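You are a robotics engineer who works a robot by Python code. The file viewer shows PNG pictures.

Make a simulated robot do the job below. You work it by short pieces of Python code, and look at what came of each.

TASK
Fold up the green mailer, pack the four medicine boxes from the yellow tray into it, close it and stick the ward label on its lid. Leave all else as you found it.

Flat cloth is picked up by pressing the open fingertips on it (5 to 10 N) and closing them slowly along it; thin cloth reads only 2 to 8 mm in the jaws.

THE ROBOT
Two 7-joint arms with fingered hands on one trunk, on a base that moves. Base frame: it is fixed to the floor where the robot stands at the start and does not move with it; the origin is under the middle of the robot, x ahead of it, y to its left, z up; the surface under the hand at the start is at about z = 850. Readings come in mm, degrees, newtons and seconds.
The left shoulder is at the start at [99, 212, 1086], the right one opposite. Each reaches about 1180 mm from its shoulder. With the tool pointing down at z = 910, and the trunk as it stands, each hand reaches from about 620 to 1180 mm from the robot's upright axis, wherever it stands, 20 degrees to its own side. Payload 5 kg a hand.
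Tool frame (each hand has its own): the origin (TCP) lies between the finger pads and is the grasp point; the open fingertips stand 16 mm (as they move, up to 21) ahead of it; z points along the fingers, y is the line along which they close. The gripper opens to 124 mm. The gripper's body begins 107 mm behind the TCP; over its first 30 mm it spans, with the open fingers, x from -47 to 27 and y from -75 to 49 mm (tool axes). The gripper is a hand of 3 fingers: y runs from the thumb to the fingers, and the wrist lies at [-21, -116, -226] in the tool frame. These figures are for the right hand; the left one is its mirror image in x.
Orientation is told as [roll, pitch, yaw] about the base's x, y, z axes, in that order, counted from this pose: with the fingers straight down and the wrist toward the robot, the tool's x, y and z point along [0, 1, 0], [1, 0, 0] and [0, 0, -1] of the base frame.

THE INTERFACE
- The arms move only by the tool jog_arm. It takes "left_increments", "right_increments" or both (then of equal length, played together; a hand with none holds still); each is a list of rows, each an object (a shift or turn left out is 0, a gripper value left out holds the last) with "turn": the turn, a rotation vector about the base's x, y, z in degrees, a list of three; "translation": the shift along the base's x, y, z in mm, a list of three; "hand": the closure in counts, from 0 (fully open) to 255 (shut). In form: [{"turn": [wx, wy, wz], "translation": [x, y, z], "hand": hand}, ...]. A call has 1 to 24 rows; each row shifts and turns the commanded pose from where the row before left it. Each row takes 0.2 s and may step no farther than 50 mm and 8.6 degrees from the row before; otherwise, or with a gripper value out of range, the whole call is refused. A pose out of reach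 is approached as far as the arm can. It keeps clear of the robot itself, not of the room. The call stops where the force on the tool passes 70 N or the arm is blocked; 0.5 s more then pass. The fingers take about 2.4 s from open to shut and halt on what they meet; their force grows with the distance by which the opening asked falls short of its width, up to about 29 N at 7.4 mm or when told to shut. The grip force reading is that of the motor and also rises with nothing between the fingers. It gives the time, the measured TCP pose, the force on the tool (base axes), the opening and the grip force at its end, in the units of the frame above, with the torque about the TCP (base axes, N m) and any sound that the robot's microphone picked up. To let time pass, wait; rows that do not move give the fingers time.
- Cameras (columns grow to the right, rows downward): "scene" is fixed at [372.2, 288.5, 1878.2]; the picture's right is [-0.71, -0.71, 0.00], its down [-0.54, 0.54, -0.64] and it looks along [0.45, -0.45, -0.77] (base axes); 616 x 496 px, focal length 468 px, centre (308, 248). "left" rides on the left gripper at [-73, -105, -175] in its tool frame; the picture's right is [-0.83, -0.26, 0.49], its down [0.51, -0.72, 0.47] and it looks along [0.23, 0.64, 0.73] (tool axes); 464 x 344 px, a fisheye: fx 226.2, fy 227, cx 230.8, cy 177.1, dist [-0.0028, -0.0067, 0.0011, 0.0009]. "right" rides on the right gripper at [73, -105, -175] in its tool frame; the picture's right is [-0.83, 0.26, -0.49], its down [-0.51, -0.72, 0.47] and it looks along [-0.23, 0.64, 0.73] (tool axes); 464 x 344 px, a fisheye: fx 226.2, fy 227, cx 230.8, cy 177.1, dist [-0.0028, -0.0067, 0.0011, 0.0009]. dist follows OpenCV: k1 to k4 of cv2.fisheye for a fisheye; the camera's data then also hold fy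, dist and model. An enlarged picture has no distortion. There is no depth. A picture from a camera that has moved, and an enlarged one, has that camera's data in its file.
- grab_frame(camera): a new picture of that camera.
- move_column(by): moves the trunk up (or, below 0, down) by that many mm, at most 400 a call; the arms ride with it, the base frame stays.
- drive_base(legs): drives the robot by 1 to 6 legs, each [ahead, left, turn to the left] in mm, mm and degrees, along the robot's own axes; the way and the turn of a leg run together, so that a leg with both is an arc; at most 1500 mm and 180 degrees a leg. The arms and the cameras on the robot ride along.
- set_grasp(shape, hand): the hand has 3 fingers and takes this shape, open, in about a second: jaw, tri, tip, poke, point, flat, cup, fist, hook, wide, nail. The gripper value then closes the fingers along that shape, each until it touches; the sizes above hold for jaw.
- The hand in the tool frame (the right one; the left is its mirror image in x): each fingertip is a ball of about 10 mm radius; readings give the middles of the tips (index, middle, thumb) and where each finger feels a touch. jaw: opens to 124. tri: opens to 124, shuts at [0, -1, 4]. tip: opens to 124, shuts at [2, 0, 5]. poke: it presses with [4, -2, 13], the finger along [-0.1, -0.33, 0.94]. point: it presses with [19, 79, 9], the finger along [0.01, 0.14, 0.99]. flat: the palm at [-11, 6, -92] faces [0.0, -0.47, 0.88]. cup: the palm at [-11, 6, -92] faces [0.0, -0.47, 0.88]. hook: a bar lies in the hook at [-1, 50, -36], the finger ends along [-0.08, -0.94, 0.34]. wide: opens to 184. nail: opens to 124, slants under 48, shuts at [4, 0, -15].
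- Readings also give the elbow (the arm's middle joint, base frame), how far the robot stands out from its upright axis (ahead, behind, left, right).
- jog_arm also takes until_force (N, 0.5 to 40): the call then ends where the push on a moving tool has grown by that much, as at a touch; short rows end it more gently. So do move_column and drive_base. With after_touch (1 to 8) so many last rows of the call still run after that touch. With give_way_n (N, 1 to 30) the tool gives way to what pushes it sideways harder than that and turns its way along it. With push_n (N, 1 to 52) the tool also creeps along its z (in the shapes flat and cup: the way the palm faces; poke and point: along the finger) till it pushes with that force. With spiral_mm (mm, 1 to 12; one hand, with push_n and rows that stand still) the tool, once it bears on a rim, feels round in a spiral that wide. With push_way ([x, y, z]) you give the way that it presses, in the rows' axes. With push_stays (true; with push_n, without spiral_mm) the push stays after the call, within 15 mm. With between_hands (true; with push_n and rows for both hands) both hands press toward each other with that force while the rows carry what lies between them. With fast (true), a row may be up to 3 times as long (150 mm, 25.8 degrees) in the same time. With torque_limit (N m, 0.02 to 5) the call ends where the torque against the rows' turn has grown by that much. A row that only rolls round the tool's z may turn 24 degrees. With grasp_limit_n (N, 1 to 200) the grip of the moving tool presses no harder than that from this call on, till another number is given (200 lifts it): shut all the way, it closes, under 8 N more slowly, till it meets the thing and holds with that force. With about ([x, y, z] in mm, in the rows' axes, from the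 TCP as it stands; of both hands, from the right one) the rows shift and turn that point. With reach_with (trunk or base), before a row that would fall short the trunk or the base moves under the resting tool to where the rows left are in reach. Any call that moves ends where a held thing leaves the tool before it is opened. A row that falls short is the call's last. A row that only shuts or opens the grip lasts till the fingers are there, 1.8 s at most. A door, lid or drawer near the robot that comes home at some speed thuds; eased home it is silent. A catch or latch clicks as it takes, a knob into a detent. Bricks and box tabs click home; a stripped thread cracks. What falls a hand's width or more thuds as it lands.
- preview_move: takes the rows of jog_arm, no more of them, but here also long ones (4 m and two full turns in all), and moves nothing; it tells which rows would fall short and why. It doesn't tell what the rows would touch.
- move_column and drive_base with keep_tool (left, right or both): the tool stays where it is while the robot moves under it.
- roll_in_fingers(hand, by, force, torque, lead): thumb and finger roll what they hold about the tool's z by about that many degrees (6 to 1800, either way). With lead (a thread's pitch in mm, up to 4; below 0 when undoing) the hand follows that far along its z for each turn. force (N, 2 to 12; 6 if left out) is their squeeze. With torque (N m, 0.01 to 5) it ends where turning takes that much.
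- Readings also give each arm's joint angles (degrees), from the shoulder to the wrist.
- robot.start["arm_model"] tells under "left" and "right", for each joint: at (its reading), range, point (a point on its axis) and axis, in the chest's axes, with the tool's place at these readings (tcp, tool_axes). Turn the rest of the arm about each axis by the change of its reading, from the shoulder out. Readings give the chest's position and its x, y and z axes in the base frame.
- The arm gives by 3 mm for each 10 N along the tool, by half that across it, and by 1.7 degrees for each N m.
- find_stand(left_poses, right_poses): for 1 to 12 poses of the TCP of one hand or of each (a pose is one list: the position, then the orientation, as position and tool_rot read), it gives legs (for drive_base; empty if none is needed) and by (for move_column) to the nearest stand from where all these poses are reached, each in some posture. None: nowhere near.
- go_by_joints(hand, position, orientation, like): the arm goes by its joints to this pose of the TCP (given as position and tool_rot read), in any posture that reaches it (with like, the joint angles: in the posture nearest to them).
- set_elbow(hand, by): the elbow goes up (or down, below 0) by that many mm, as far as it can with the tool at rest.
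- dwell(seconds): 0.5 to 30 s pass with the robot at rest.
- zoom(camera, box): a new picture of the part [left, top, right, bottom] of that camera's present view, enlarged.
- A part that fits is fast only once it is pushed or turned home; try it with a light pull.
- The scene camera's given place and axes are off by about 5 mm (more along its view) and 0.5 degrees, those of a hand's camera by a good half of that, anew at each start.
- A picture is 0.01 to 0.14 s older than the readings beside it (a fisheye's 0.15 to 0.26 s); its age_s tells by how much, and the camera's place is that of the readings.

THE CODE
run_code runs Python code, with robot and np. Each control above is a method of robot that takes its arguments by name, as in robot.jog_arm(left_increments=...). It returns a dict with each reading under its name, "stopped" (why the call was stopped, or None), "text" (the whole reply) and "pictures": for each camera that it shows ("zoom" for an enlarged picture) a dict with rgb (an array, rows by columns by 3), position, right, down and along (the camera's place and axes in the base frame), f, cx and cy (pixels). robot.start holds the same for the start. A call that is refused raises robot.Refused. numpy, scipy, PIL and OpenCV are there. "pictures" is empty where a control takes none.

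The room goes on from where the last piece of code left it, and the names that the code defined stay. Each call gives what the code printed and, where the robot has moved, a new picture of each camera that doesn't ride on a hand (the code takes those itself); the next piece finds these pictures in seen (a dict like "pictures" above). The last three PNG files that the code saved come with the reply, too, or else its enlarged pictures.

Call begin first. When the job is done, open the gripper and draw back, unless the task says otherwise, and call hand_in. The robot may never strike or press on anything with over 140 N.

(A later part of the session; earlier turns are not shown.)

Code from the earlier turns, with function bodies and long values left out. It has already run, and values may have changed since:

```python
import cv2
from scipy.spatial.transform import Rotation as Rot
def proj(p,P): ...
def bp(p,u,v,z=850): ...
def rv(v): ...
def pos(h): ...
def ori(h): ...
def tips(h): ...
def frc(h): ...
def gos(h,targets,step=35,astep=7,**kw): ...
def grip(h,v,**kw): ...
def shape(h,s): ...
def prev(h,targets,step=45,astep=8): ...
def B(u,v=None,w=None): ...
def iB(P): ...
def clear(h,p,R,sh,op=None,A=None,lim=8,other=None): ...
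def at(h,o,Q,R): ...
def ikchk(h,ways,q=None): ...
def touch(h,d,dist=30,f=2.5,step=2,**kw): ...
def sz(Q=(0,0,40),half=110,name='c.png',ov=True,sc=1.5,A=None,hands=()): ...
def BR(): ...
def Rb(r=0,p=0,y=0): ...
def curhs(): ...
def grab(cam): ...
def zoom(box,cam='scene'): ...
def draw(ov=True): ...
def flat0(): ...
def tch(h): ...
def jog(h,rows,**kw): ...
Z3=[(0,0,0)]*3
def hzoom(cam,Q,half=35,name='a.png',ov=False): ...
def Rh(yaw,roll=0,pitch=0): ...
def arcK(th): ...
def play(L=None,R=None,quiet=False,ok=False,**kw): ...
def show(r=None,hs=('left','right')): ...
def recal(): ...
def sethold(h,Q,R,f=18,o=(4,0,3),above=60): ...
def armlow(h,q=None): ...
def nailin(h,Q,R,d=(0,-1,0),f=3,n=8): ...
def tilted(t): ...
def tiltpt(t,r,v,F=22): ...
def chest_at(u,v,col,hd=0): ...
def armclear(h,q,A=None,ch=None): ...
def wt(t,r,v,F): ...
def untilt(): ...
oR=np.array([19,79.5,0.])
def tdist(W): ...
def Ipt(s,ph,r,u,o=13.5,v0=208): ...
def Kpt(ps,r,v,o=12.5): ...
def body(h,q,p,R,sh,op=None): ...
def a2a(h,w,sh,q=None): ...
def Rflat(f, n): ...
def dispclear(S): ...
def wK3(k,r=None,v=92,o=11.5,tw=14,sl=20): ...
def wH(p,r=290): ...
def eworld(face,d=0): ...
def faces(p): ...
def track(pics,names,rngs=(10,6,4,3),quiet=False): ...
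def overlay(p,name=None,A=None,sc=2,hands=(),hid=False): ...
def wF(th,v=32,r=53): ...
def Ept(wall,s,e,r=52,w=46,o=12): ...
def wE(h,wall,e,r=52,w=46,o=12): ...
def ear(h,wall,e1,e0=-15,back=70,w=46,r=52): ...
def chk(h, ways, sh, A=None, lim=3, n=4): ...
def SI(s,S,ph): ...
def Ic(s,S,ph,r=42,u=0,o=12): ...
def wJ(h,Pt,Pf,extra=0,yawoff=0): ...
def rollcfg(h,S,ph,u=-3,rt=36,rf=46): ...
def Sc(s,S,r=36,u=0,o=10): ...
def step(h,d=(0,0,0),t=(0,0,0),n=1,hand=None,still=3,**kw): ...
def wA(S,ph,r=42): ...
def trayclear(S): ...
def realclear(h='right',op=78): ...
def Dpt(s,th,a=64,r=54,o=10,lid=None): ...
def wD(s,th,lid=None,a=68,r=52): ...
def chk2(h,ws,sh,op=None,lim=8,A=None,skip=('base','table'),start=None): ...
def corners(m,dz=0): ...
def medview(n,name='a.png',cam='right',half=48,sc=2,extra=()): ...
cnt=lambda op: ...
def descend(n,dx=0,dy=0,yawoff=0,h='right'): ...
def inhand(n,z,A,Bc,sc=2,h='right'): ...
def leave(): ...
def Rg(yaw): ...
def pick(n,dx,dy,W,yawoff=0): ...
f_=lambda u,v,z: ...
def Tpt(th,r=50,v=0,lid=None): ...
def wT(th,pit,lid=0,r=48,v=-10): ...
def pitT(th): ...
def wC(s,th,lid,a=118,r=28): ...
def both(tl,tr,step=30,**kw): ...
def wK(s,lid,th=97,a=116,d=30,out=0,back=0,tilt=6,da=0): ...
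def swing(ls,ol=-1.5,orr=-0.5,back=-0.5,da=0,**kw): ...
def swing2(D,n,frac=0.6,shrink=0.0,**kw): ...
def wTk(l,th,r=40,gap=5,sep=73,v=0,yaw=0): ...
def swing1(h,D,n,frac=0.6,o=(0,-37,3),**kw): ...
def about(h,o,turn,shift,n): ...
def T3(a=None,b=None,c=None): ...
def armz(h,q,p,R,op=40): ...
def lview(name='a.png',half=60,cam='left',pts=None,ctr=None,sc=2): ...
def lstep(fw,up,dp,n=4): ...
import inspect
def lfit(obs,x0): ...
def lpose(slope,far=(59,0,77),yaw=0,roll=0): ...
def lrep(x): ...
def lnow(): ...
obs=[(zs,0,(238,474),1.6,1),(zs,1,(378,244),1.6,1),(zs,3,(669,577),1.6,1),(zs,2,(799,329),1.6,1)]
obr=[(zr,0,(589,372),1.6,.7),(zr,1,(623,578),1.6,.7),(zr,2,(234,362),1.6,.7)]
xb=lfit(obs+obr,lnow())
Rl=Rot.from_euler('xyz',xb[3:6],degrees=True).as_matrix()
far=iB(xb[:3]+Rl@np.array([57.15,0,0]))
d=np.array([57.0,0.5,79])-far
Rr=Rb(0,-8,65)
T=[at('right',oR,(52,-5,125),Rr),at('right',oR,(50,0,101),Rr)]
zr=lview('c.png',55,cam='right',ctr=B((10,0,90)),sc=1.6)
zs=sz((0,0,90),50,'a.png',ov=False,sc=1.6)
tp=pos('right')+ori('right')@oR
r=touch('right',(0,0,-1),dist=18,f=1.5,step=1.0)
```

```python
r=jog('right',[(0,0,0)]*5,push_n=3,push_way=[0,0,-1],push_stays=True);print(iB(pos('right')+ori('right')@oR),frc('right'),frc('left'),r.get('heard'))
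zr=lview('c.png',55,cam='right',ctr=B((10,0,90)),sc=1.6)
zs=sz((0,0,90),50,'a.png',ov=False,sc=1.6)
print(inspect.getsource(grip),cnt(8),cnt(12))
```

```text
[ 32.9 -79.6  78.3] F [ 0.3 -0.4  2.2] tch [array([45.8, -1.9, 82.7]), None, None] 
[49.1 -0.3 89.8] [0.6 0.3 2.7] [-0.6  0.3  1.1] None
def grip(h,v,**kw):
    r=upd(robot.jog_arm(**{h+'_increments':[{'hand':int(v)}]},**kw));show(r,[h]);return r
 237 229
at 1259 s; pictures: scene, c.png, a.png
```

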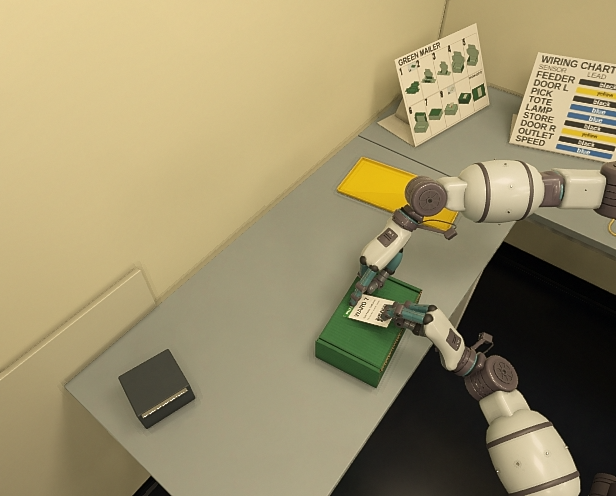

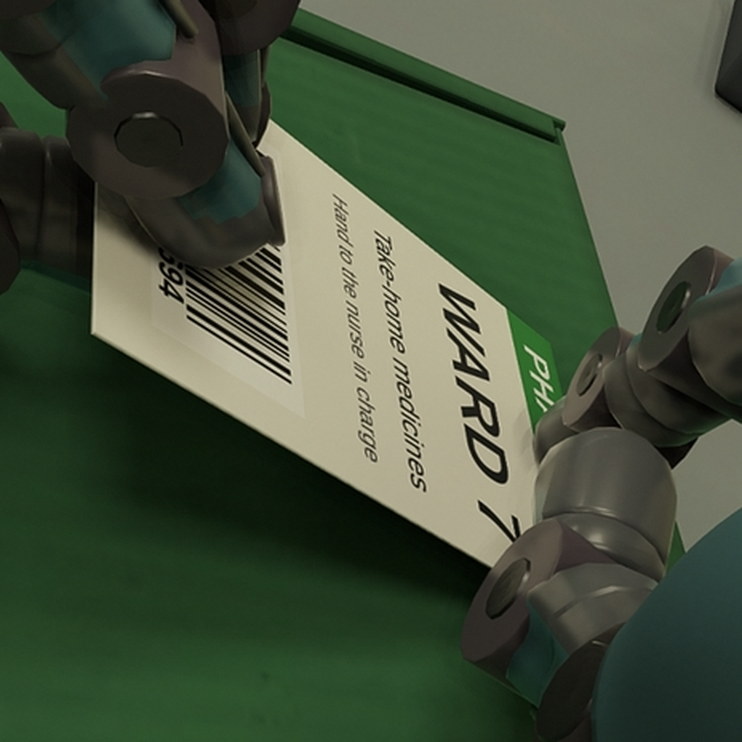

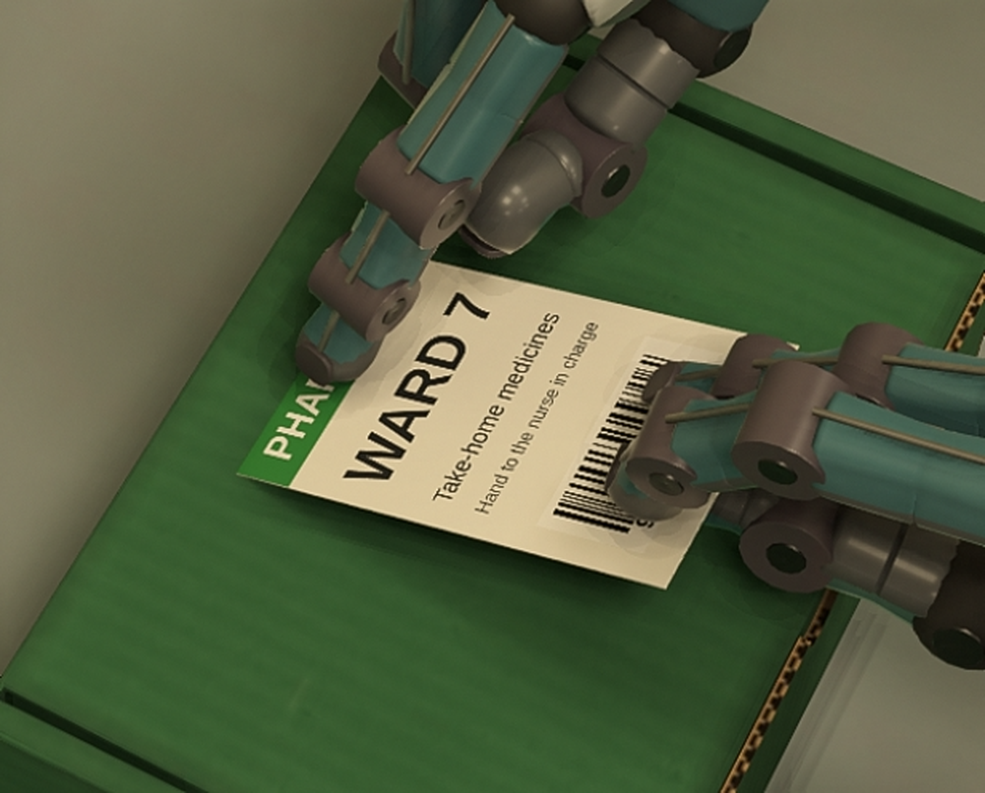

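```python
r=step('left',(0,0,0),n=1,hand=238,still=3);print(tch('left'),frc('right'),iB(pos('right')+ori('right')@oR))
r=step('left',(-8,0,0),n=4,still=2);print(tch('left'),frc('right'),iB(pos('right')+ori('right')@oR))
zr=lview('c.png',65,cam='right',ctr=B((-10,0,90)),sc=1.6)
zs=sz((0,0,90),50,'a.png',ov=False,sc=1.6)
```

```text
[-44.8   0.6 115.6] F [-0.3 -0.1 -0.3] T [0.02, -0.01, 0.03] w 6.2 g 0.1  []
None [0.7 0.5 2.1] [49.   0.  89.6]
[-52.    0.1 115.5] F [-0.3  0.2 -0.4] T [0.01, 0.02, 0.03] w 6.1 g 0.0  []
None [0.  1.4 3.7] [48.7  0.3 90. ]
at 1262 s; pictures: scene, c.png, a.png
```

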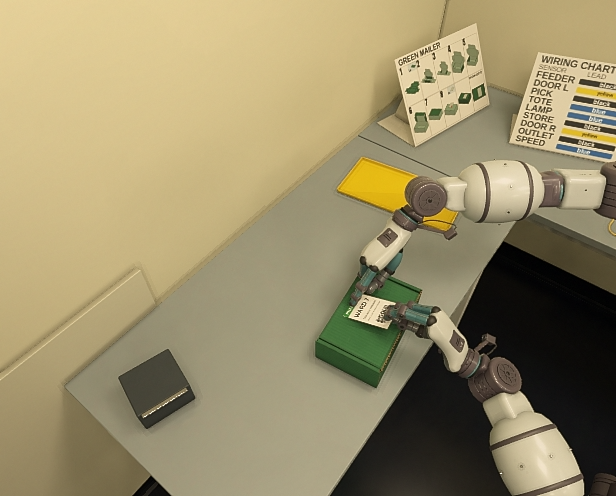

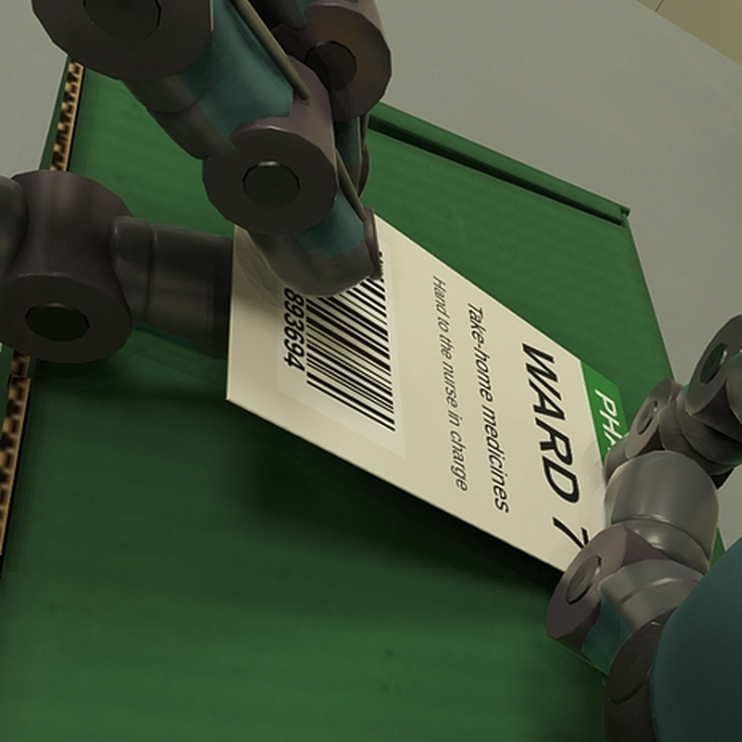

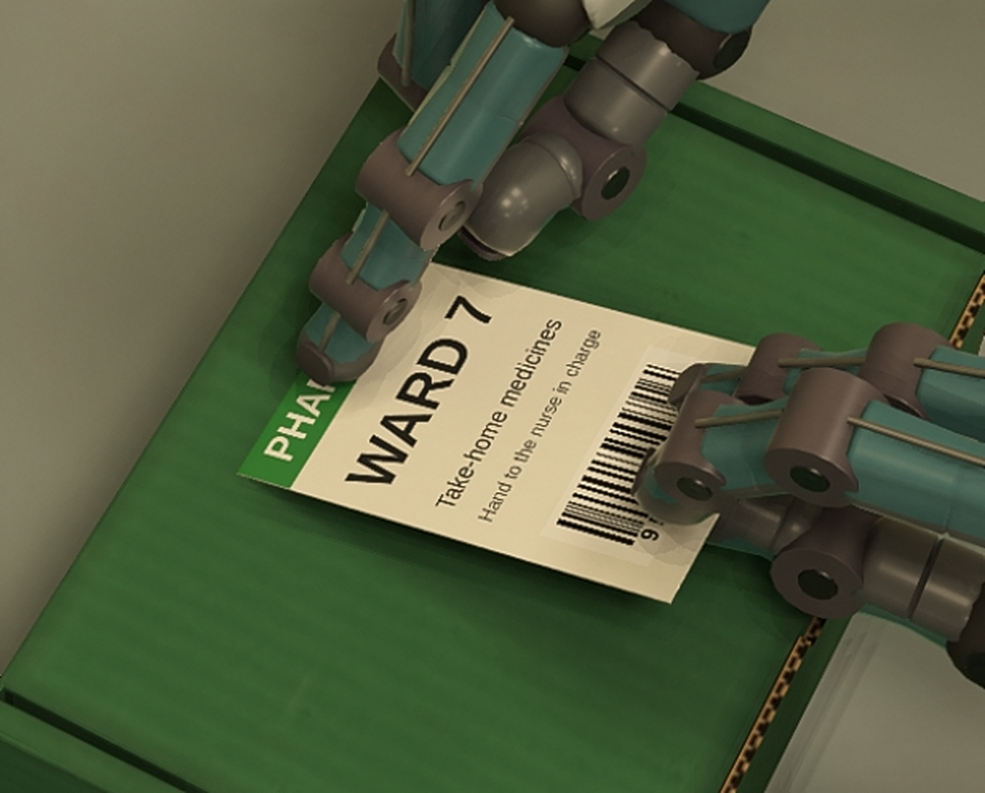

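```python
r=step('left',(-24,0,-2),n=14,still=2);print(tch('left'),frc('right'),iB(pos('right')+ori('right')@oR),r.get('heard'))
zr=lview('c.png',75,cam='right',ctr=B((-10,0,80)),sc=1.6)
zs=sz((0,0,90),50,'a.png',ov=False,sc=1.6)
```

```text
[-77.5   1.3 114.5] F [-0.3  0.5 -0.1] T [0.03, -0.03, 0.0] w 6.6 g 0.1  []
None [0.  0.1 2.1] [48.  -0.3 88.5] None
at 1266 s; pictures: scene, c.png, a.png
```

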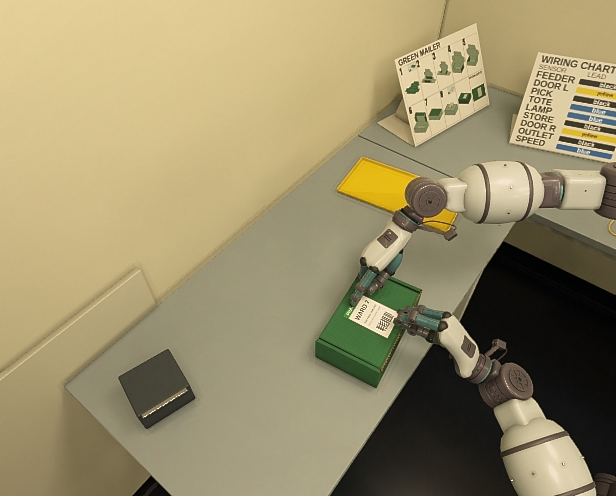

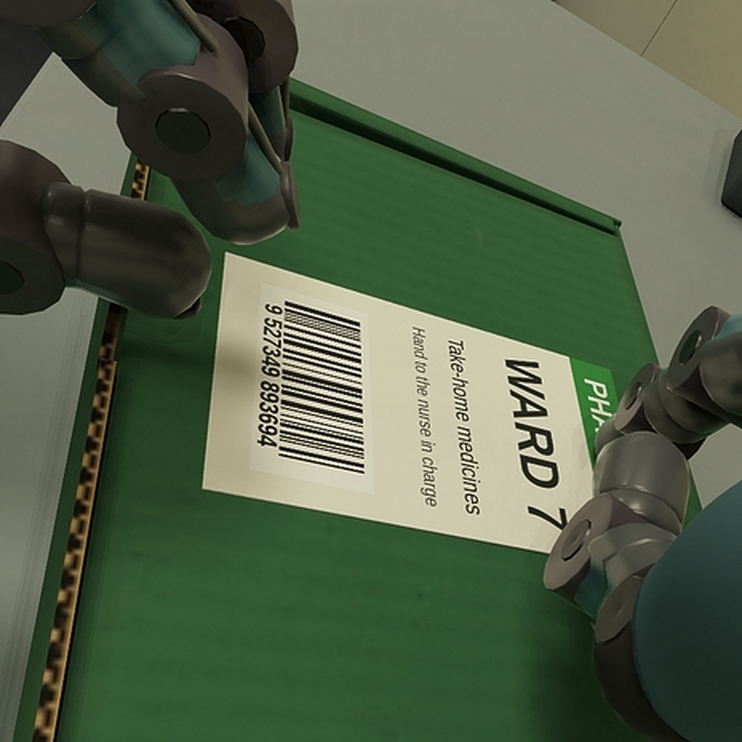

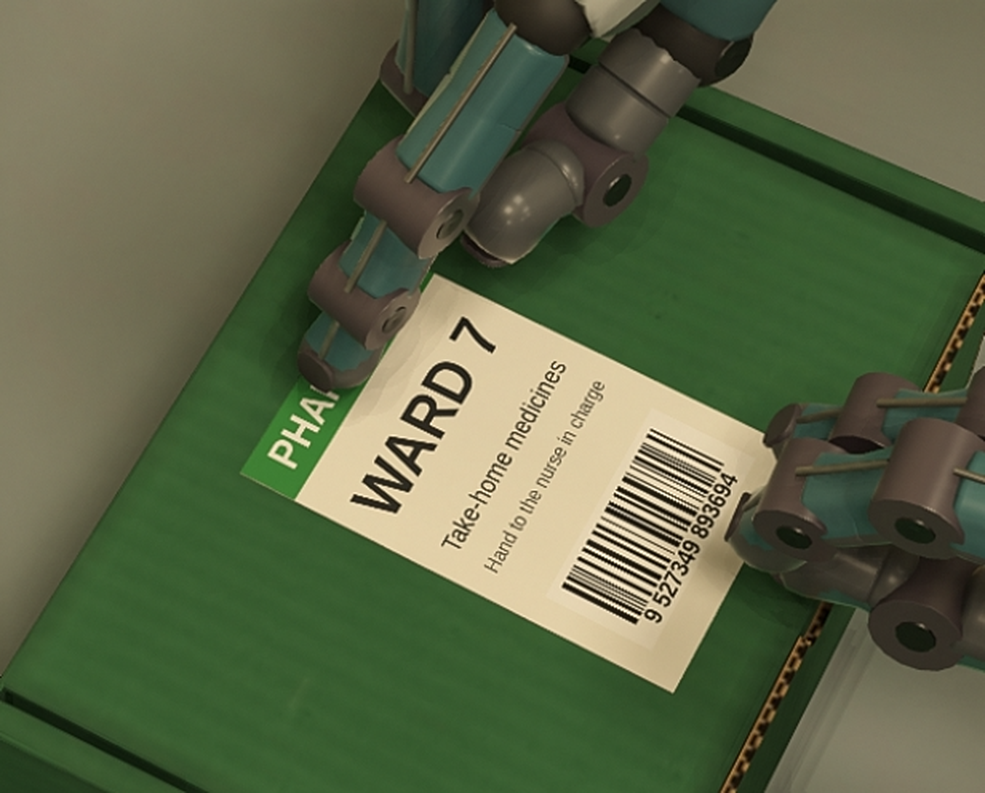

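```python
for n,uv in dict(FL=(240,473),NL=(674,692)).items(): print(n,iB(bp(zs,uv[0]/1.6-.5,uv[1]/1.6-.5,850.8+77.5)).round(1))
Rl0=ori('left');T=[(B((-110,20,150)),Rl0),(B((-120,200,200)),rv([0,0,-15])@Rl0)]
prev('left',T);print(chk2('left',T,'jaw',6,lim=15))
gos('left',T,step=25,astep=4)
r=jog('right',[(0,0,0)]*7,push_n=7,push_way=[0,0,-1]);print(iB(pos('right')+ori('right')@oR),r.get('heard'))
def dab(u,v,F=7,n=8,Rr=Rb(0,-8,65)):
    t=iB(pos('right')+ori('right')@oR)
    gos('right',[at('right',oR,(t[0],t[1],98),Rr),at('right',oR,(u,v,98),Rr),at('right',oR,(u,v,93),Rr)],step=12,quiet=True)
    touch('right',(0,0,-1),dist=10,f=1.5,step=1.0)
    r=jog('right',[(0,0,0)]*n,push_n=F,push_way=[0,0,-1]);print('   tip',iB(pos('right')+ori('right')@oR),r.get('heard'))
print(clear('right',*at('right',oR,(0,0,88),Rb(0,-8,65)),'point',lim=20),clear('right',*at('right',oR,(-47,28,88),Rb(0,-8,65)),'point',lim=20))
dab(0,0)
zs=sz((0,0,70),70,'a.png',ov=False,sc=1.6)
```

```text
FL [55.5 36.8 77.5]
NL [-59.   39.9  77.5]
every row is in reach
left fingertips at the last pose, as now bent (base frame): [[533.0, -83.0, 1063.0], [532.0, -58.0, 1061.0], [524.0, -76.0, 1035.0]]
{}
left box [-119.2  199.8  199.5] rot [-11.2 -73.3  -3.6] F [-0.4 -1.4  0. ] w 6.6 g 0.1 jaw J [9, 41, -23, 122, 95, 31, -63]
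   > right_still pressing with: 3
[ 31.9 -79.8  74.5] F [-0.6 -0.7  5.5] tch [array([47.7, -2.3, 79.6]), None, None] 
[47.7 -0.6 86.9] None
{'lid:ix3': 12.8, 'lid:ixT': 4.2} {'lid:ix3': 13.6, 'lid:ixT': 5.1}
[-15.9 -80.1  73.8] F [-0.1 -1.2  5.3] tch [array([-0.6, -1.4, 78.9]), None, None] 
   tip [ 0.1 -0.8 85.3] None
at 1276 s; pictures: scene, a.png
```

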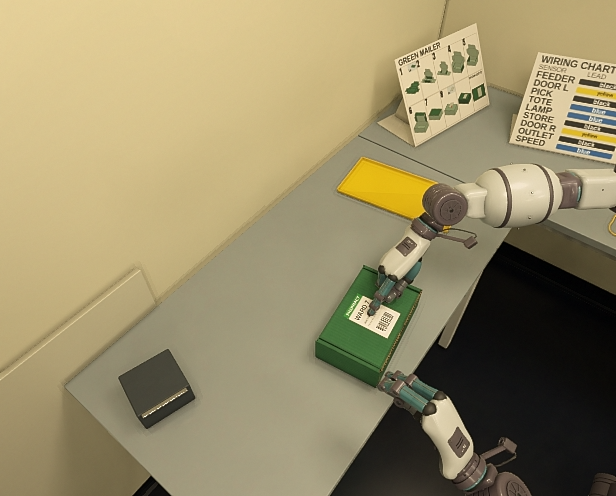

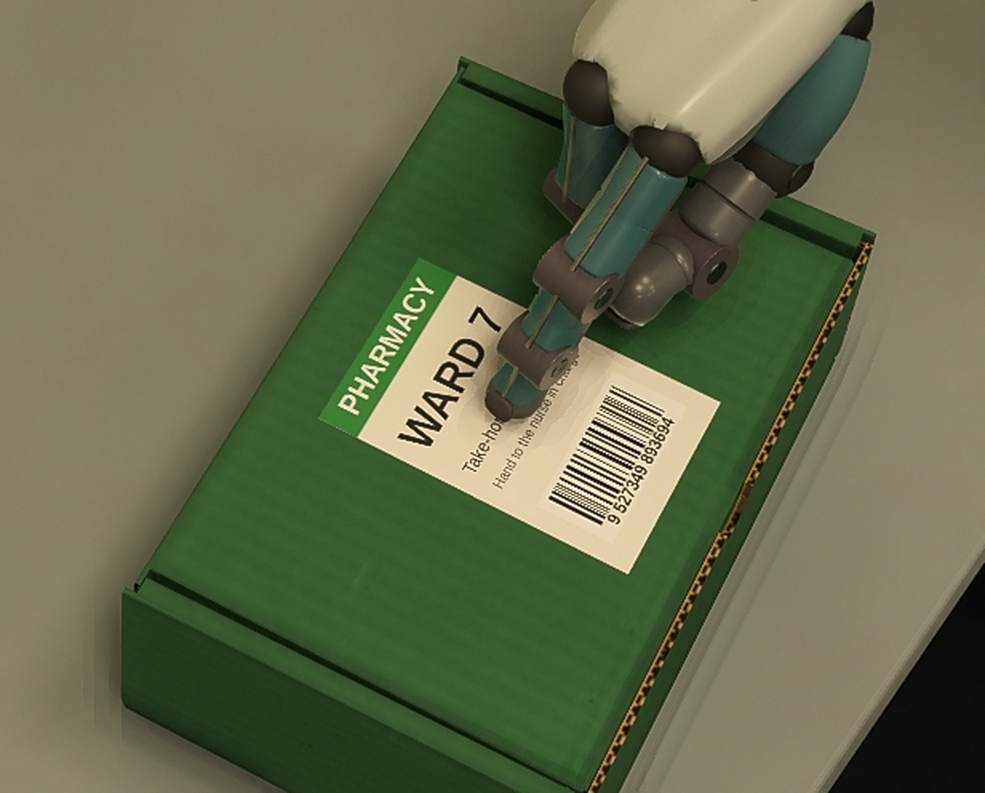

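```python
r=jog('right',[(0,0,0)]*10,push_n=11,push_way=[0,0,-1]);print('   tip',iB(pos('right')+ori('right')@oR),r.get('heard'))
for u,v in [(-25,0),(-48,0),(-48,28),(-48,-27),(-2,-28),(-2,28),(44,28),(44,-28),(22,0)]:
    dab(u,v,F=10,n=9)
t=iB(pos('right')+ori('right')@oR)
gos('right',[at('right',oR,(t[0],t[1],105),Rb(0,-8,65)),at('right',oR,(40,-90,140),Rb(0,-8,65))],step=15)
zs=sz((0,0,70),70,'a.png',ov=False,sc=1.6)
zr=lview('c.png',95,cam='right',ctr=B((0,0,77)),sc=1.6)
```

```text
[-14.8 -78.5  72.8] F [-0.8 -2.   9.7] tch [array([ 0.8, -1. , 78.3]), None, None] 
   tip [ 1.3  0.7 84.9] None
[-41.7 -79.9  73.2] F [-0.8 -1.6  7.4] tch [array([-26.1,  -2.1,  78. ]), None, None] 
   tip [-25.7  -0.5  84.4] None
[-63.4 -80.4  73.2] F [-0.8 -1.8  7.4] tch [array([-47.5,  -0.5,  78.7]), None, None] 
   tip [-47.3  -1.   83.7] None
[-64.1 -50.4  71.9] F [-1.  -1.3  7.8] tch [array([-48.4,  27.3,  76.4]), None, None] 
   tip [-48.2  29.   82.8] None
[ -65.  -106.2   70.9] F [-0.8 -1.8  7.6] tch [array([-49.4, -28.9,  74.9]), None, None] 
   tip [-49.  -26.8  81.7] None
[ -17.2 -107.9   73.5] F [-0.4 -1.4  7.1] tch [array([ -1.3, -29.5,  78.9]), None, None] 
   tip [ -0.4 -28.7  84.9] None
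[-19.  -49.9  73.1] F [-0.1 -1.   8.2] tch [array([-3.6, 27.2, 77.9]), None, None] 
   tip [-3.7 29.6 84.3] None
[ 28.4 -50.9  73.2] F [-0.7 -1.6  7.8] tch [array([45.1, 27. , 78. ]), None, None] 
   tip [44.5 28.4 84.5] None
[  27.7 -108.3   75.8] F [-0.6 -2.   7.6] tch [array([ 43.9, -30.8,  79.7]), None, None] 
   tip [ 44.1 -29.   87. ] None
[  5.  -78.4  74.5] F [ 0.  -1.2  7.7] tch [array([20.5, -0.8, 78.2]), None, None] 
   tip [20.8  1.1 85.2] None
right box [  24.6 -170.4  123.8] rot [-0.2 -6.6 65.1] F [-0.2  1.  -0.7] w 0.0 g 0.1 point J [74, 38, -60, 75, 95, -61, -46]
at 1326 s; pictures: scene, a.png, c.png
```

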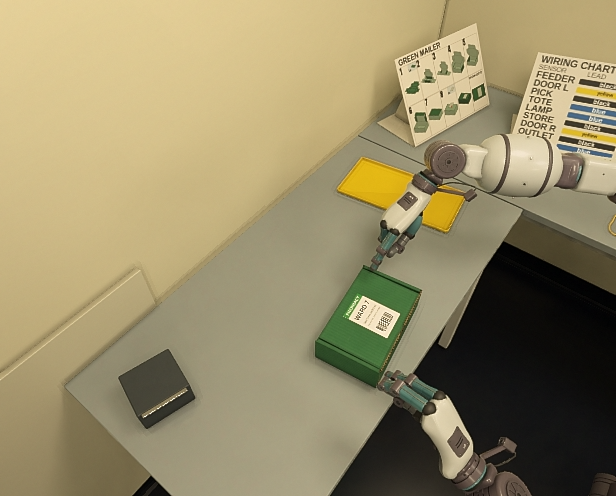

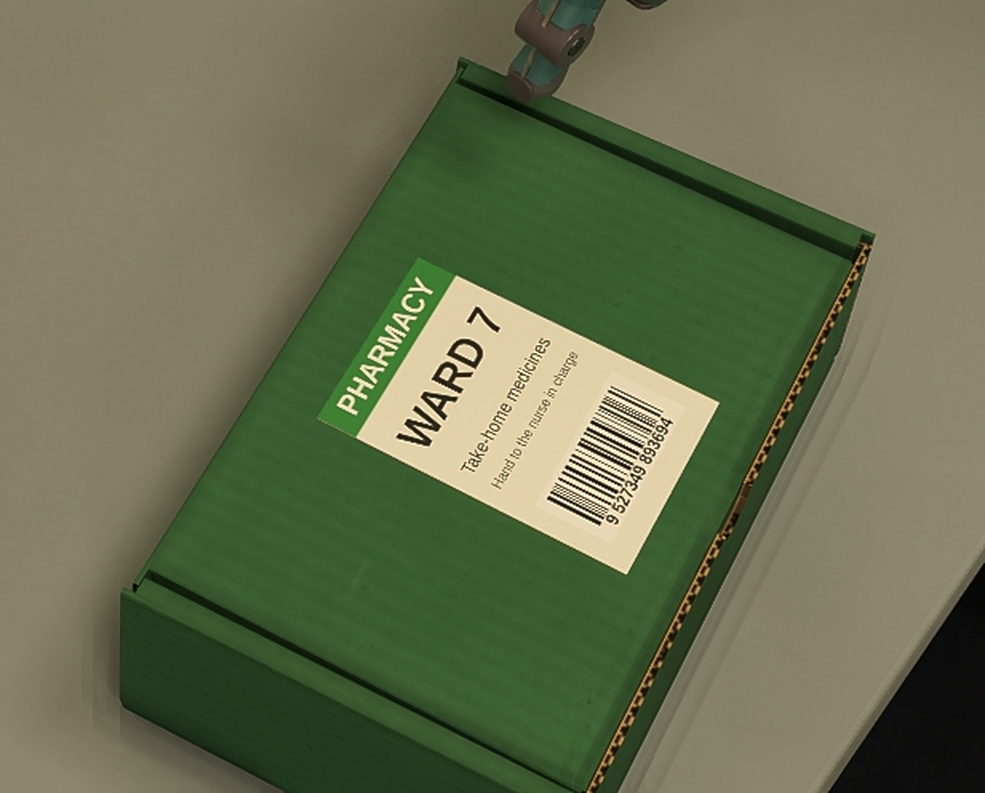

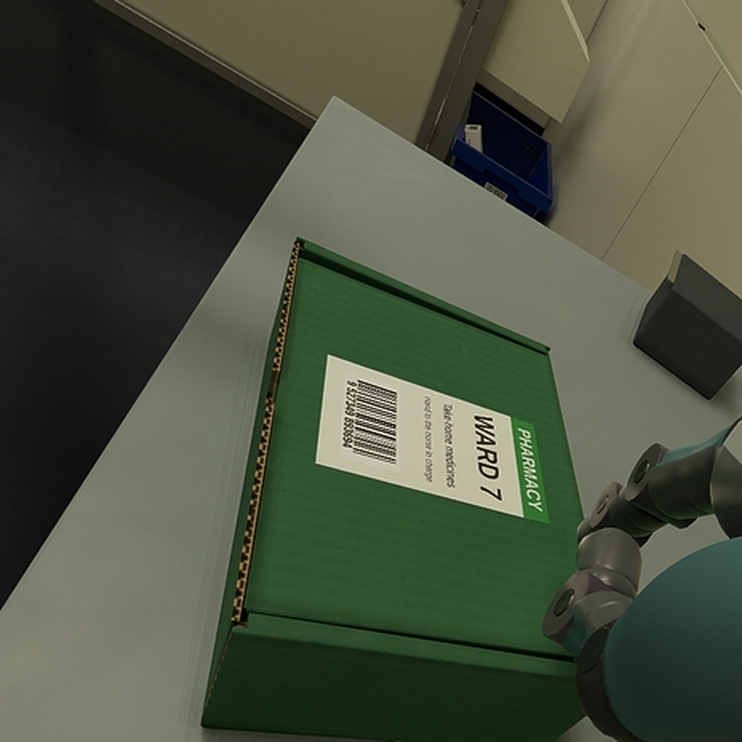

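```python
z0=zs
Rr=Rb(0,-8,65)
gos('right',[at('right',oR,(-10,0,110),Rr),at('right',oR,(-10,0,93),Rr)],step=15,quiet=True)
touch('right',(0,0,-1),dist=10,f=1.5,step=1.0)
jog('right',[(0,0,0)]*5,push_n=3,push_way=[0,0,-1])
for i in range(3):
    r=jog('right',[(1,0,0)]*2+[(0,0,0)]*3,push_n=3,push_way=[0,0,-1])
t=iB(pos('right')+ori('right')@oR);print(t)
gos('right',[at('right',oR,(t[0],t[1],105),Rr),at('right',oR,(40,-90,140),Rr)],step=15)
zs=sz((0,0,70),70,'a.png',ov=False,sc=1.6)
def shift(a,b,box):
    x0,y0,x1,y1=[int(v/1.6) for v in box];A=cv2.cvtColor(a['rgb'],cv2.COLOR_RGB2GRAY).astype(np.float32)[y0:y1,x0:x1];Bq=cv2.cvtColor(b['rgb'],cv2.COLOR_RGB2GRAY).astype(np.float32)[y0:y1,x0:x1]
    return np.round(cv2.phaseCorrelate(A,Bq,cv2.createHanningWindow(A.shape[::-1],cv2.CV_32F))[0],2)
print('label',shift(z0,zs,(380,300,700,560)),'box front',shift(z0,zs,(720,200,900,480)),'box corner',shift(z0,zs,(70,520,260,720)))
```

```text
[-24.9 -80.2  75.2] F [-0.  -0.4  2.2] tch [array([-10.1,  -2.6,  78.7]), None, None] 
[-25.  -79.6  75.2] F [-0.9 -0.4  2.8] tch [array([-9.9, -2.3, 78.6]), None, None] 
[-23.4 -79.5  74. ] F [-1.4  0.2  3.5] tch [array([-7.7, -2.2, 77.8]), None, None] 
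[-19.8 -79.9  74.8] F [-1.2 -0.8  2.7] tch [array([-5.4, -3.1, 77.9]), None, None] 
[-4.1 -0.4 86. ]
right box [  22.9 -169.5  127.3] rot [ 0.  -8.2 64.7] F [-0.   0.3  0.6] w 119.0 g 0.1 point J [73, 39, -58, 76, 95, -61, -46]
label [-1.1 -0.3] box front [-1.2 -0.5] box corner [-1.3 -0.1]
at 1339 s; pictures: scene, a.png
```

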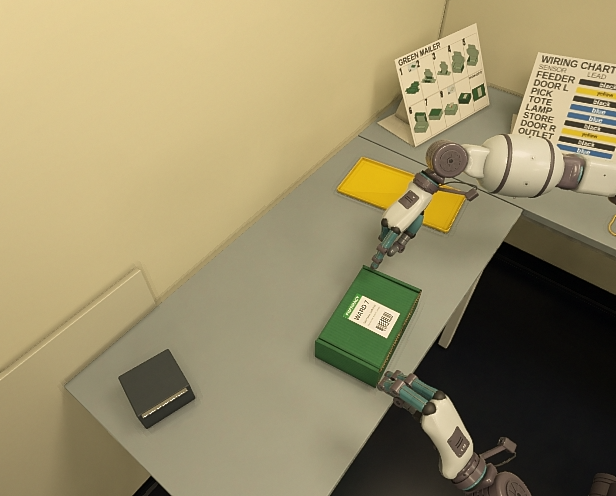

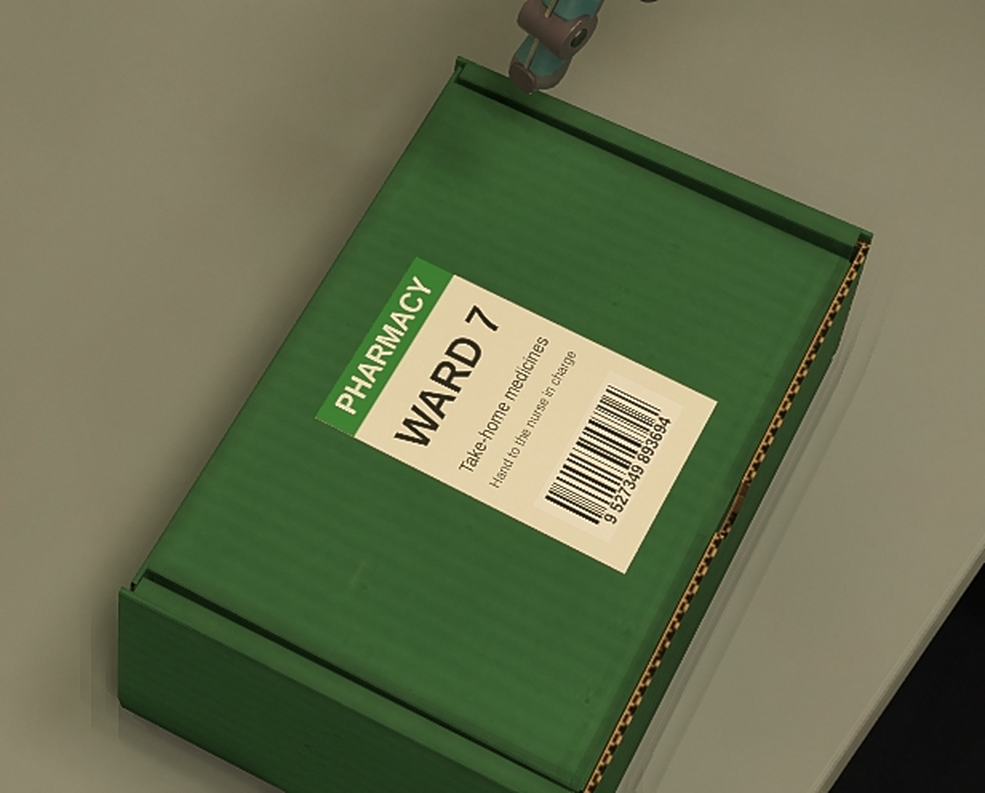

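```python
z0=zs
for pt in (-20,-25,-30): print(pt,clear('right',*at('right',oR,(5,0,87),Rb(0,pt,65)),'point',lim=15))
Rr=Rb(0,-25,65)
T=[at('right',oR,(5,0,115),Rr),at('right',oR,(5,0,93),Rr)]
prev('right',T)
gos('right',T,step=15,astep=4,quiet=True)
touch('right',(0,0,-1),dist=10,f=1.5,step=1.0)
jog('right',[(0,0,0)]*5,push_n=3,push_way=[0,0,-1])
for i in range(4):
    r=jog('right',[(-1,0,0)]*2+[(0,0,0)]*4,push_n=3,push_way=[0,0,-1])
t=iB(pos('right')+ori('right')@oR);print(t)
gos('right',[at('right',oR,(t[0],t[1],105),Rr),at('right',oR,(40,-95,145),Rb(0,-8,65))],step=15,astep=4)
zs=sz((0,0,70),70,'a.png',ov=False,sc=1.6)
print('label',shift(z0,zs,(380,300,700,560)),'box front',shift(z0,zs,(720,200,900,480)),'box corner',shift(z0,zs,(70,520,260,720)))
```

```text
-20 {'lid:ix3': 11.1, 'lid:ixT': 3.2, 'lid:md2': 13.0, 'lid:md3': 13.0}
-25 {'lid:th2': 10.9, 'lid:th3': 10.9, 'lid:thT': 13.8, 'lid:ix3': 10.7, 'lid:ixT': 3.2, 'lid:md1': 13.9, 'lid:md2': 4.9, 'lid:md3': 4.9, 'DR:md2': 12.2, 'DR:md3': 12.2, 'PR:md2': 15.0, 'PR:md3': 15.0, 'IR:md2': 14.7, 'IR:md3': 14.7}
-30 {'lid:th1': 6.8, 'lid:th2': 4.7, 'lid:th3': 4.7, 'lid:thT': 9.5, 'lid:ix3': 10.3, 'lid:ixT': 3.2, 'lid:md1': 8.9, 'lid:md2': -3.1, 'lid:md3': -3.1, 'lid:mdT': 12.7, 'DR:th1': 9.3, 'DR:th2': 12.3, 'DR:md2': 7.5, 'DR:md3': 7.5, 'DR:mdT': 13.4, 'SR:th1': 12.8, 'SR:md3': 13.7, 'SR:mdT': 14.3, 'PR:th1': 8.8, 'PR:th2': 11.8, 'PR:md2': 12.2, 'PR:md3': 9.1, 'PR:mdT': 11.3, 'IR:th1': 8.9, 'IR:th2': 11.9, 'IR:md2': 11.7, 'IR:md3': 9.0, 'IR:mdT': 11.7}
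every row is in reach
right fingertips at the last pose, as now bent (base frame): [[696.0, -238.0, 943.0], [710.0, -348.0, 971.0], [683.0, -286.0, 955.0]]
[ -7.5 -72.8  53.6] F [-0.1 -0.3  2.6] tch [array([ 5.9, -1.7, 79.1]), None, array([-27.9, -67.1,  75.7])] 
[ -7.6 -73.   54.1] F [ 0.7 -0.6  3.1] tch [array([ 6.1, -2. , 79.5]), None, array([-28.3, -68.2,  76. ])] 
[-10.8 -73.6  54.9] F [ 1.2 -0.2  3. ] tch [array([ 2.1, -2.5, 78.5]), None, array([-31.9, -68.1,  77.2])] 
[-13.5 -74.3  54.7] F [ 0.6 -0.4  3.3] tch [array([-0.6, -2.8, 78.6]), None, array([-34.6, -68.9,  77.3])] 
[-16.1 -73.6  54.3] F [0.8 0.3 2.8] tch [array([-3.9, -2.9, 78.3]), None, array([-37.1, -68.5,  77.1])] 
[-2.8 -0.2 87.6]
right box [  23.6 -174.3  132.6] rot [-0.2 -8.1 65.2] F [-0.2  0.1 -0.3] w 0.1 g 0.1 point J [73, 38, -57, 76, 95, -62, -47]
label [0. 0.] box front [0.1 0. ] box corner [0.1 0.5]
at 1354 s; pictures: scene, a.png
```

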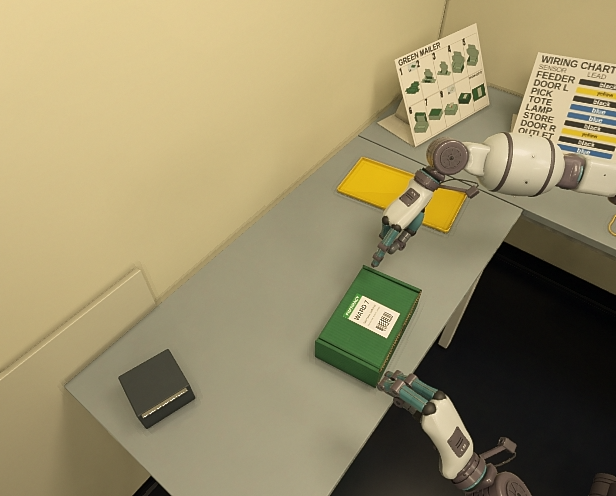

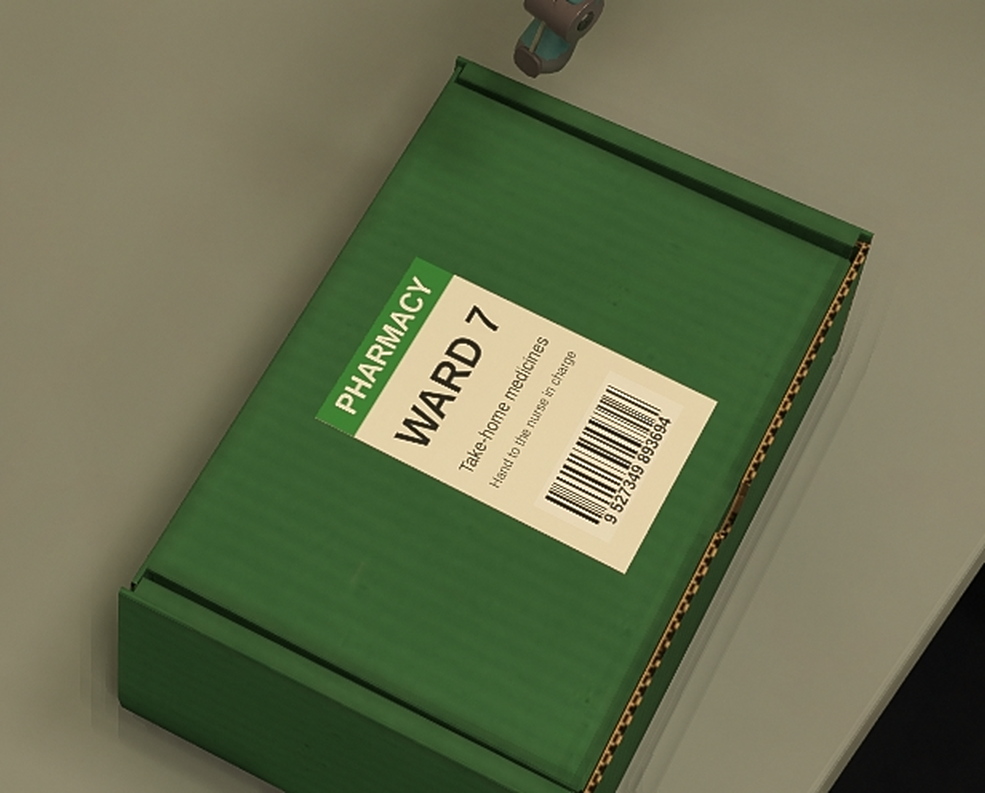

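```python
for ro,pt in ((30,-10),(-30,-10),(35,-15),(-35,-15),(-40,-12),(40,-12)):
    w=at('right',oR,(5,0,87),Rb(ro,pt,65));c=clear('right',*w,'point',lim=22)
    print(ro,pt,{k:v for k,v in c.items() if 'ix' not in k},(Rb(ro,pt,65).T@np.array([0,0,-1.])).round(2));ikchk('right',[w])
```

```text
30 -10 {'lid:md1': 6.6, 'lid:md2': 6.6, 'lid:md3': 6.7, 'DR:md2': 13.5, 'DR:md3': 13.5, 'SR:md2': 20.9, 'SR:md3': 20.9, 'PR:md2': 16.1, 'PR:md3': 16.1, 'IR:md2': 15.9, 'IR:md3': 15.9} [-0.5 -0.2  0.8]
[ 69  23 -51  54 106 -79 -47] 0.0 0.0
-30 -10 {'lid:th2': 21.9, 'lid:th3': 21.0, 'lid:thT': 20.2} [ 0.5 -0.2  0.8]
[ 61  40 -61 101  45 -41 -19] 0.0 0.0
35 -15 {'lid:th2': 17.9, 'lid:th3': 17.9, 'lid:thT': 18.5, 'lid:md1': -1.7, 'lid:md2': -5.0, 'lid:md3': -5.0, 'lid:mdT': 10.4, 'KeR:md2': 19.4, 'KeR:md3': 17.4, 'KeR:mdT': 18.8, 'DR:md2': 7.1, 'DR:md3': 6.1, 'DR:mdT': 11.1, 'SR:md2': 17.4, 'SR:md3': 13.0, 'SR:mdT': 13.0, 'PR:md2': 12.2, 'PR:md3': 8.3, 'PR:mdT': 9.8, 'IR:md2': 11.7, 'IR:md3': 8.1, 'IR:mdT': 10.1} [-0.6 -0.3  0.8]
[ 68  20 -47  46 109 -84 -53] 0.0 0.0
-35 -15 {'F:th1': 21.1, 'lid:th2': 14.2, 'lid:th3': 14.2, 'lid:thT': 14.6} [ 0.6 -0.3  0.8]
[ 55  40 -57 103  36 -35 -17] 0.0 0.0
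-40 -12 {'lid:th2': 15.3, 'lid:th3': 15.2, 'lid:thT': 15.0} [ 0.6 -0.2  0.8]
[ 55  40 -57 105  27 -38 -14] 0.0 0.0
40 -12 {'lid:th2': 19.6, 'lid:th3': 19.5, 'lid:thT': 19.4, 'lid:md1': -3.4, 'lid:md2': -5.1, 'lid:md3': -5.1, 'lid:mdT': 9.8, 'KeR:md2': 19.1, 'KeR:md3': 16.6, 'KeR:mdT': 17.9, 'DR:md2': 7.2, 'DR:md3': 6.0, 'DR:mdT': 10.5, 'SR:md2': 17.5, 'SR:md3': 13.2, 'SR:mdT': 12.8, 'PR:md2': 12.4, 'PR:md3': 8.4, 'PR:mdT': 9.5, 'IR:md2': 11.9, 'IR:md3': 8.2, 'IR:mdT': 9.8} [-0.6 -0.2  0.8]
[ 71  17 -48  39 109 -88 -51] 0.0 0.0
at 1354 s; pictures: none, as the robot has not moved
```

```python
z0=zs
Rr=Rb(-33,-13,65)
T=[at('right',oR,(5,-20,135),Rr),at('right',oR,(0,0,94),Rr)]
prev('right',T);print(chk2('right',T,'point',lim=12))
gos('right',T,step=15,astep=4,quiet=True)
touch('right',(0,0,-1),dist=12,f=1.5,step=1.0)
jog('right',[(0,0,0)]*5,push_n=3,push_way=[0,0,-1])
for i in range(3):
    r=jog('right',[(0,1,0)]*2+[(0,0,0)]*4,push_n=3,push_way=[0,0,-1])
t=iB(pos('right')+ori('right')@oR);print(t)
gos('right',[at('right',oR,(t[0],t[1],108),Rr),at('right',oR,(40,-95,145),Rb(0,-8,65))],step=15,astep=4)
zs=sz((0,0,70),70,'a.png',ov=False,sc=1.6)
print('label',shift(z0,zs,(380,300,700,560)),'box front',shift(z0,zs,(720,200,900,480)),'box corner',shift(z0,zs,(70,520,260,720)))
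```

```text
every row is in reach
right fingertips at the last pose, as now bent (base frame): [[692.0, -239.0, 944.0], [664.0, -336.0, 1000.0], [663.0, -280.0, 959.0]]
{'lid:ixT': 10.1}
[-17.3 -79.7  78.2] F [0.6 0.1 2.4] tch [array([ 3.3,  1.9, 77.9]), None, None] 
[-17.6 -77.3  76.7] F [ 0.  -1.3  3.3] tch [array([ 2.3,  3.5, 76.3]), None, None] 
[-18.1 -76.   78.4] F [ 0.  -1.6  2.6] tch [array([ 1.5,  2.3, 78.5]), None, None] 
[-18.7 -72.8  78.1] F [-0.3 -1.3  2.9] tch [array([ 2.1,  7.2, 77.9]), None, None] 
[ 0.9  6.1 86.4]
right box [  25.  -174.1  132.2] rot [ 0.  -8.  65.4] F [-0.7 -0.5 -0.1] w 119.0 g 0.1 point J [74, 39, -58, 76, 96, -61, -47]
label [-0.  0.] box front [-0.  0.] box corner [-0.1  0.6]
at 1368 s; pictures: scene, a.png
```

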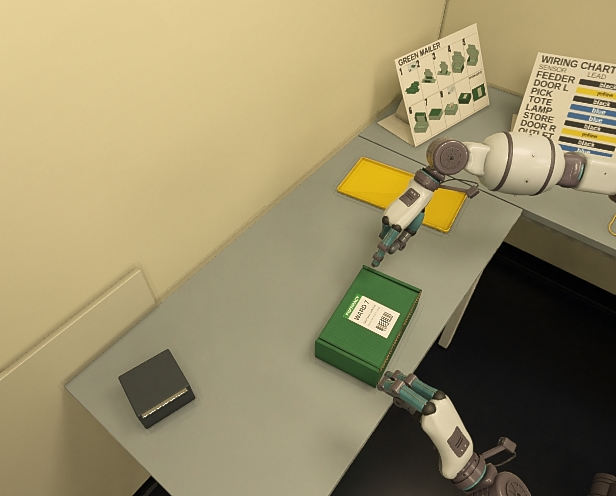

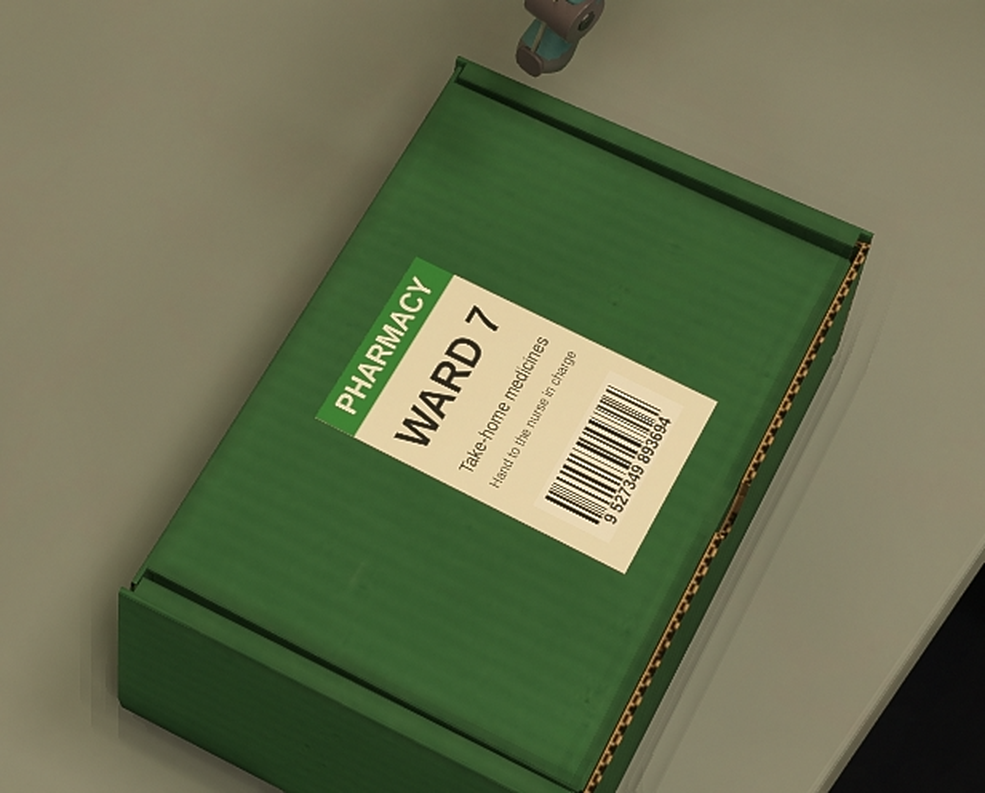

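```python
Rr=Rb(0,-6,65)
gos('right',[at('right',oR,(0,0,112),Rr)],step=15,quiet=True)
dab(-1,0,F=16,n=16,Rr=Rr)
t=iB(pos('right')+ori('right')@oR)
gos('right',[at('right',oR,(t[0],t[1],100),Rr)],step=4,quiet=True)
T=[at('right',oR,(0,-10,140),Rr),at('right',oR,(-20,-150,230),Rb(0,-10,45))]
prev('right',T);gos('right',T,step=25,astep=5)
shape('right','jaw')
grip('left',0)
zs=sz((0,0,50),80,'a.png',ov=False,sc=1.6)
zl=lview('b.png',100,cam='left',ctr=B((-30,30,50)),sc=1.6)
zr=lview('c.png',80,cam='right',ctr=B((0,0,50)),sc=1.6)
```

```text
[-17.3 -78.2  73.2] F [-0.7 -2.  13.3] tch [array([-1.1,  0.6, 78.1]), None, None] 
   tip [-1.   1.1 84.6] None
every row is in reach
right fingertips at the last pose, as now bent (base frame): [[708.0, -396.0, 1075.0], [691.0, -489.0, 1133.0], [685.0, -427.0, 1103.0]]
right box [ -63.2 -219.1  215. ] rot [-0.  -9.4 45.1] F [ 0.5 -0.   0.5] w 0.1 g 0.1 point J [72, 56, -57, 103, 83, -53, -11]
right box [ -62.4 -219.1  214.9] rot [ 0.  -9.3 45.1] F [ 0.1 -0.2 -0.2] w 115.6 g 0.0 jaw J [72, 56, -57, 102, 83, -53, -11]
[[8.3, 72.3, 3.2], [-14.7, 62.2, 5.4], [1.7, -68.5, 4.5]]
left box [-117.5  199.8  199.6] rot [-11.2 -73.4  -3.4] F [-0.5 -0.6  0.3] w 117.1 g 0.0 jaw J [9, 41, -23, 122, 96, 31, -64]
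at 1389 s; pictures: scene, a.png, b.png, c.png
```

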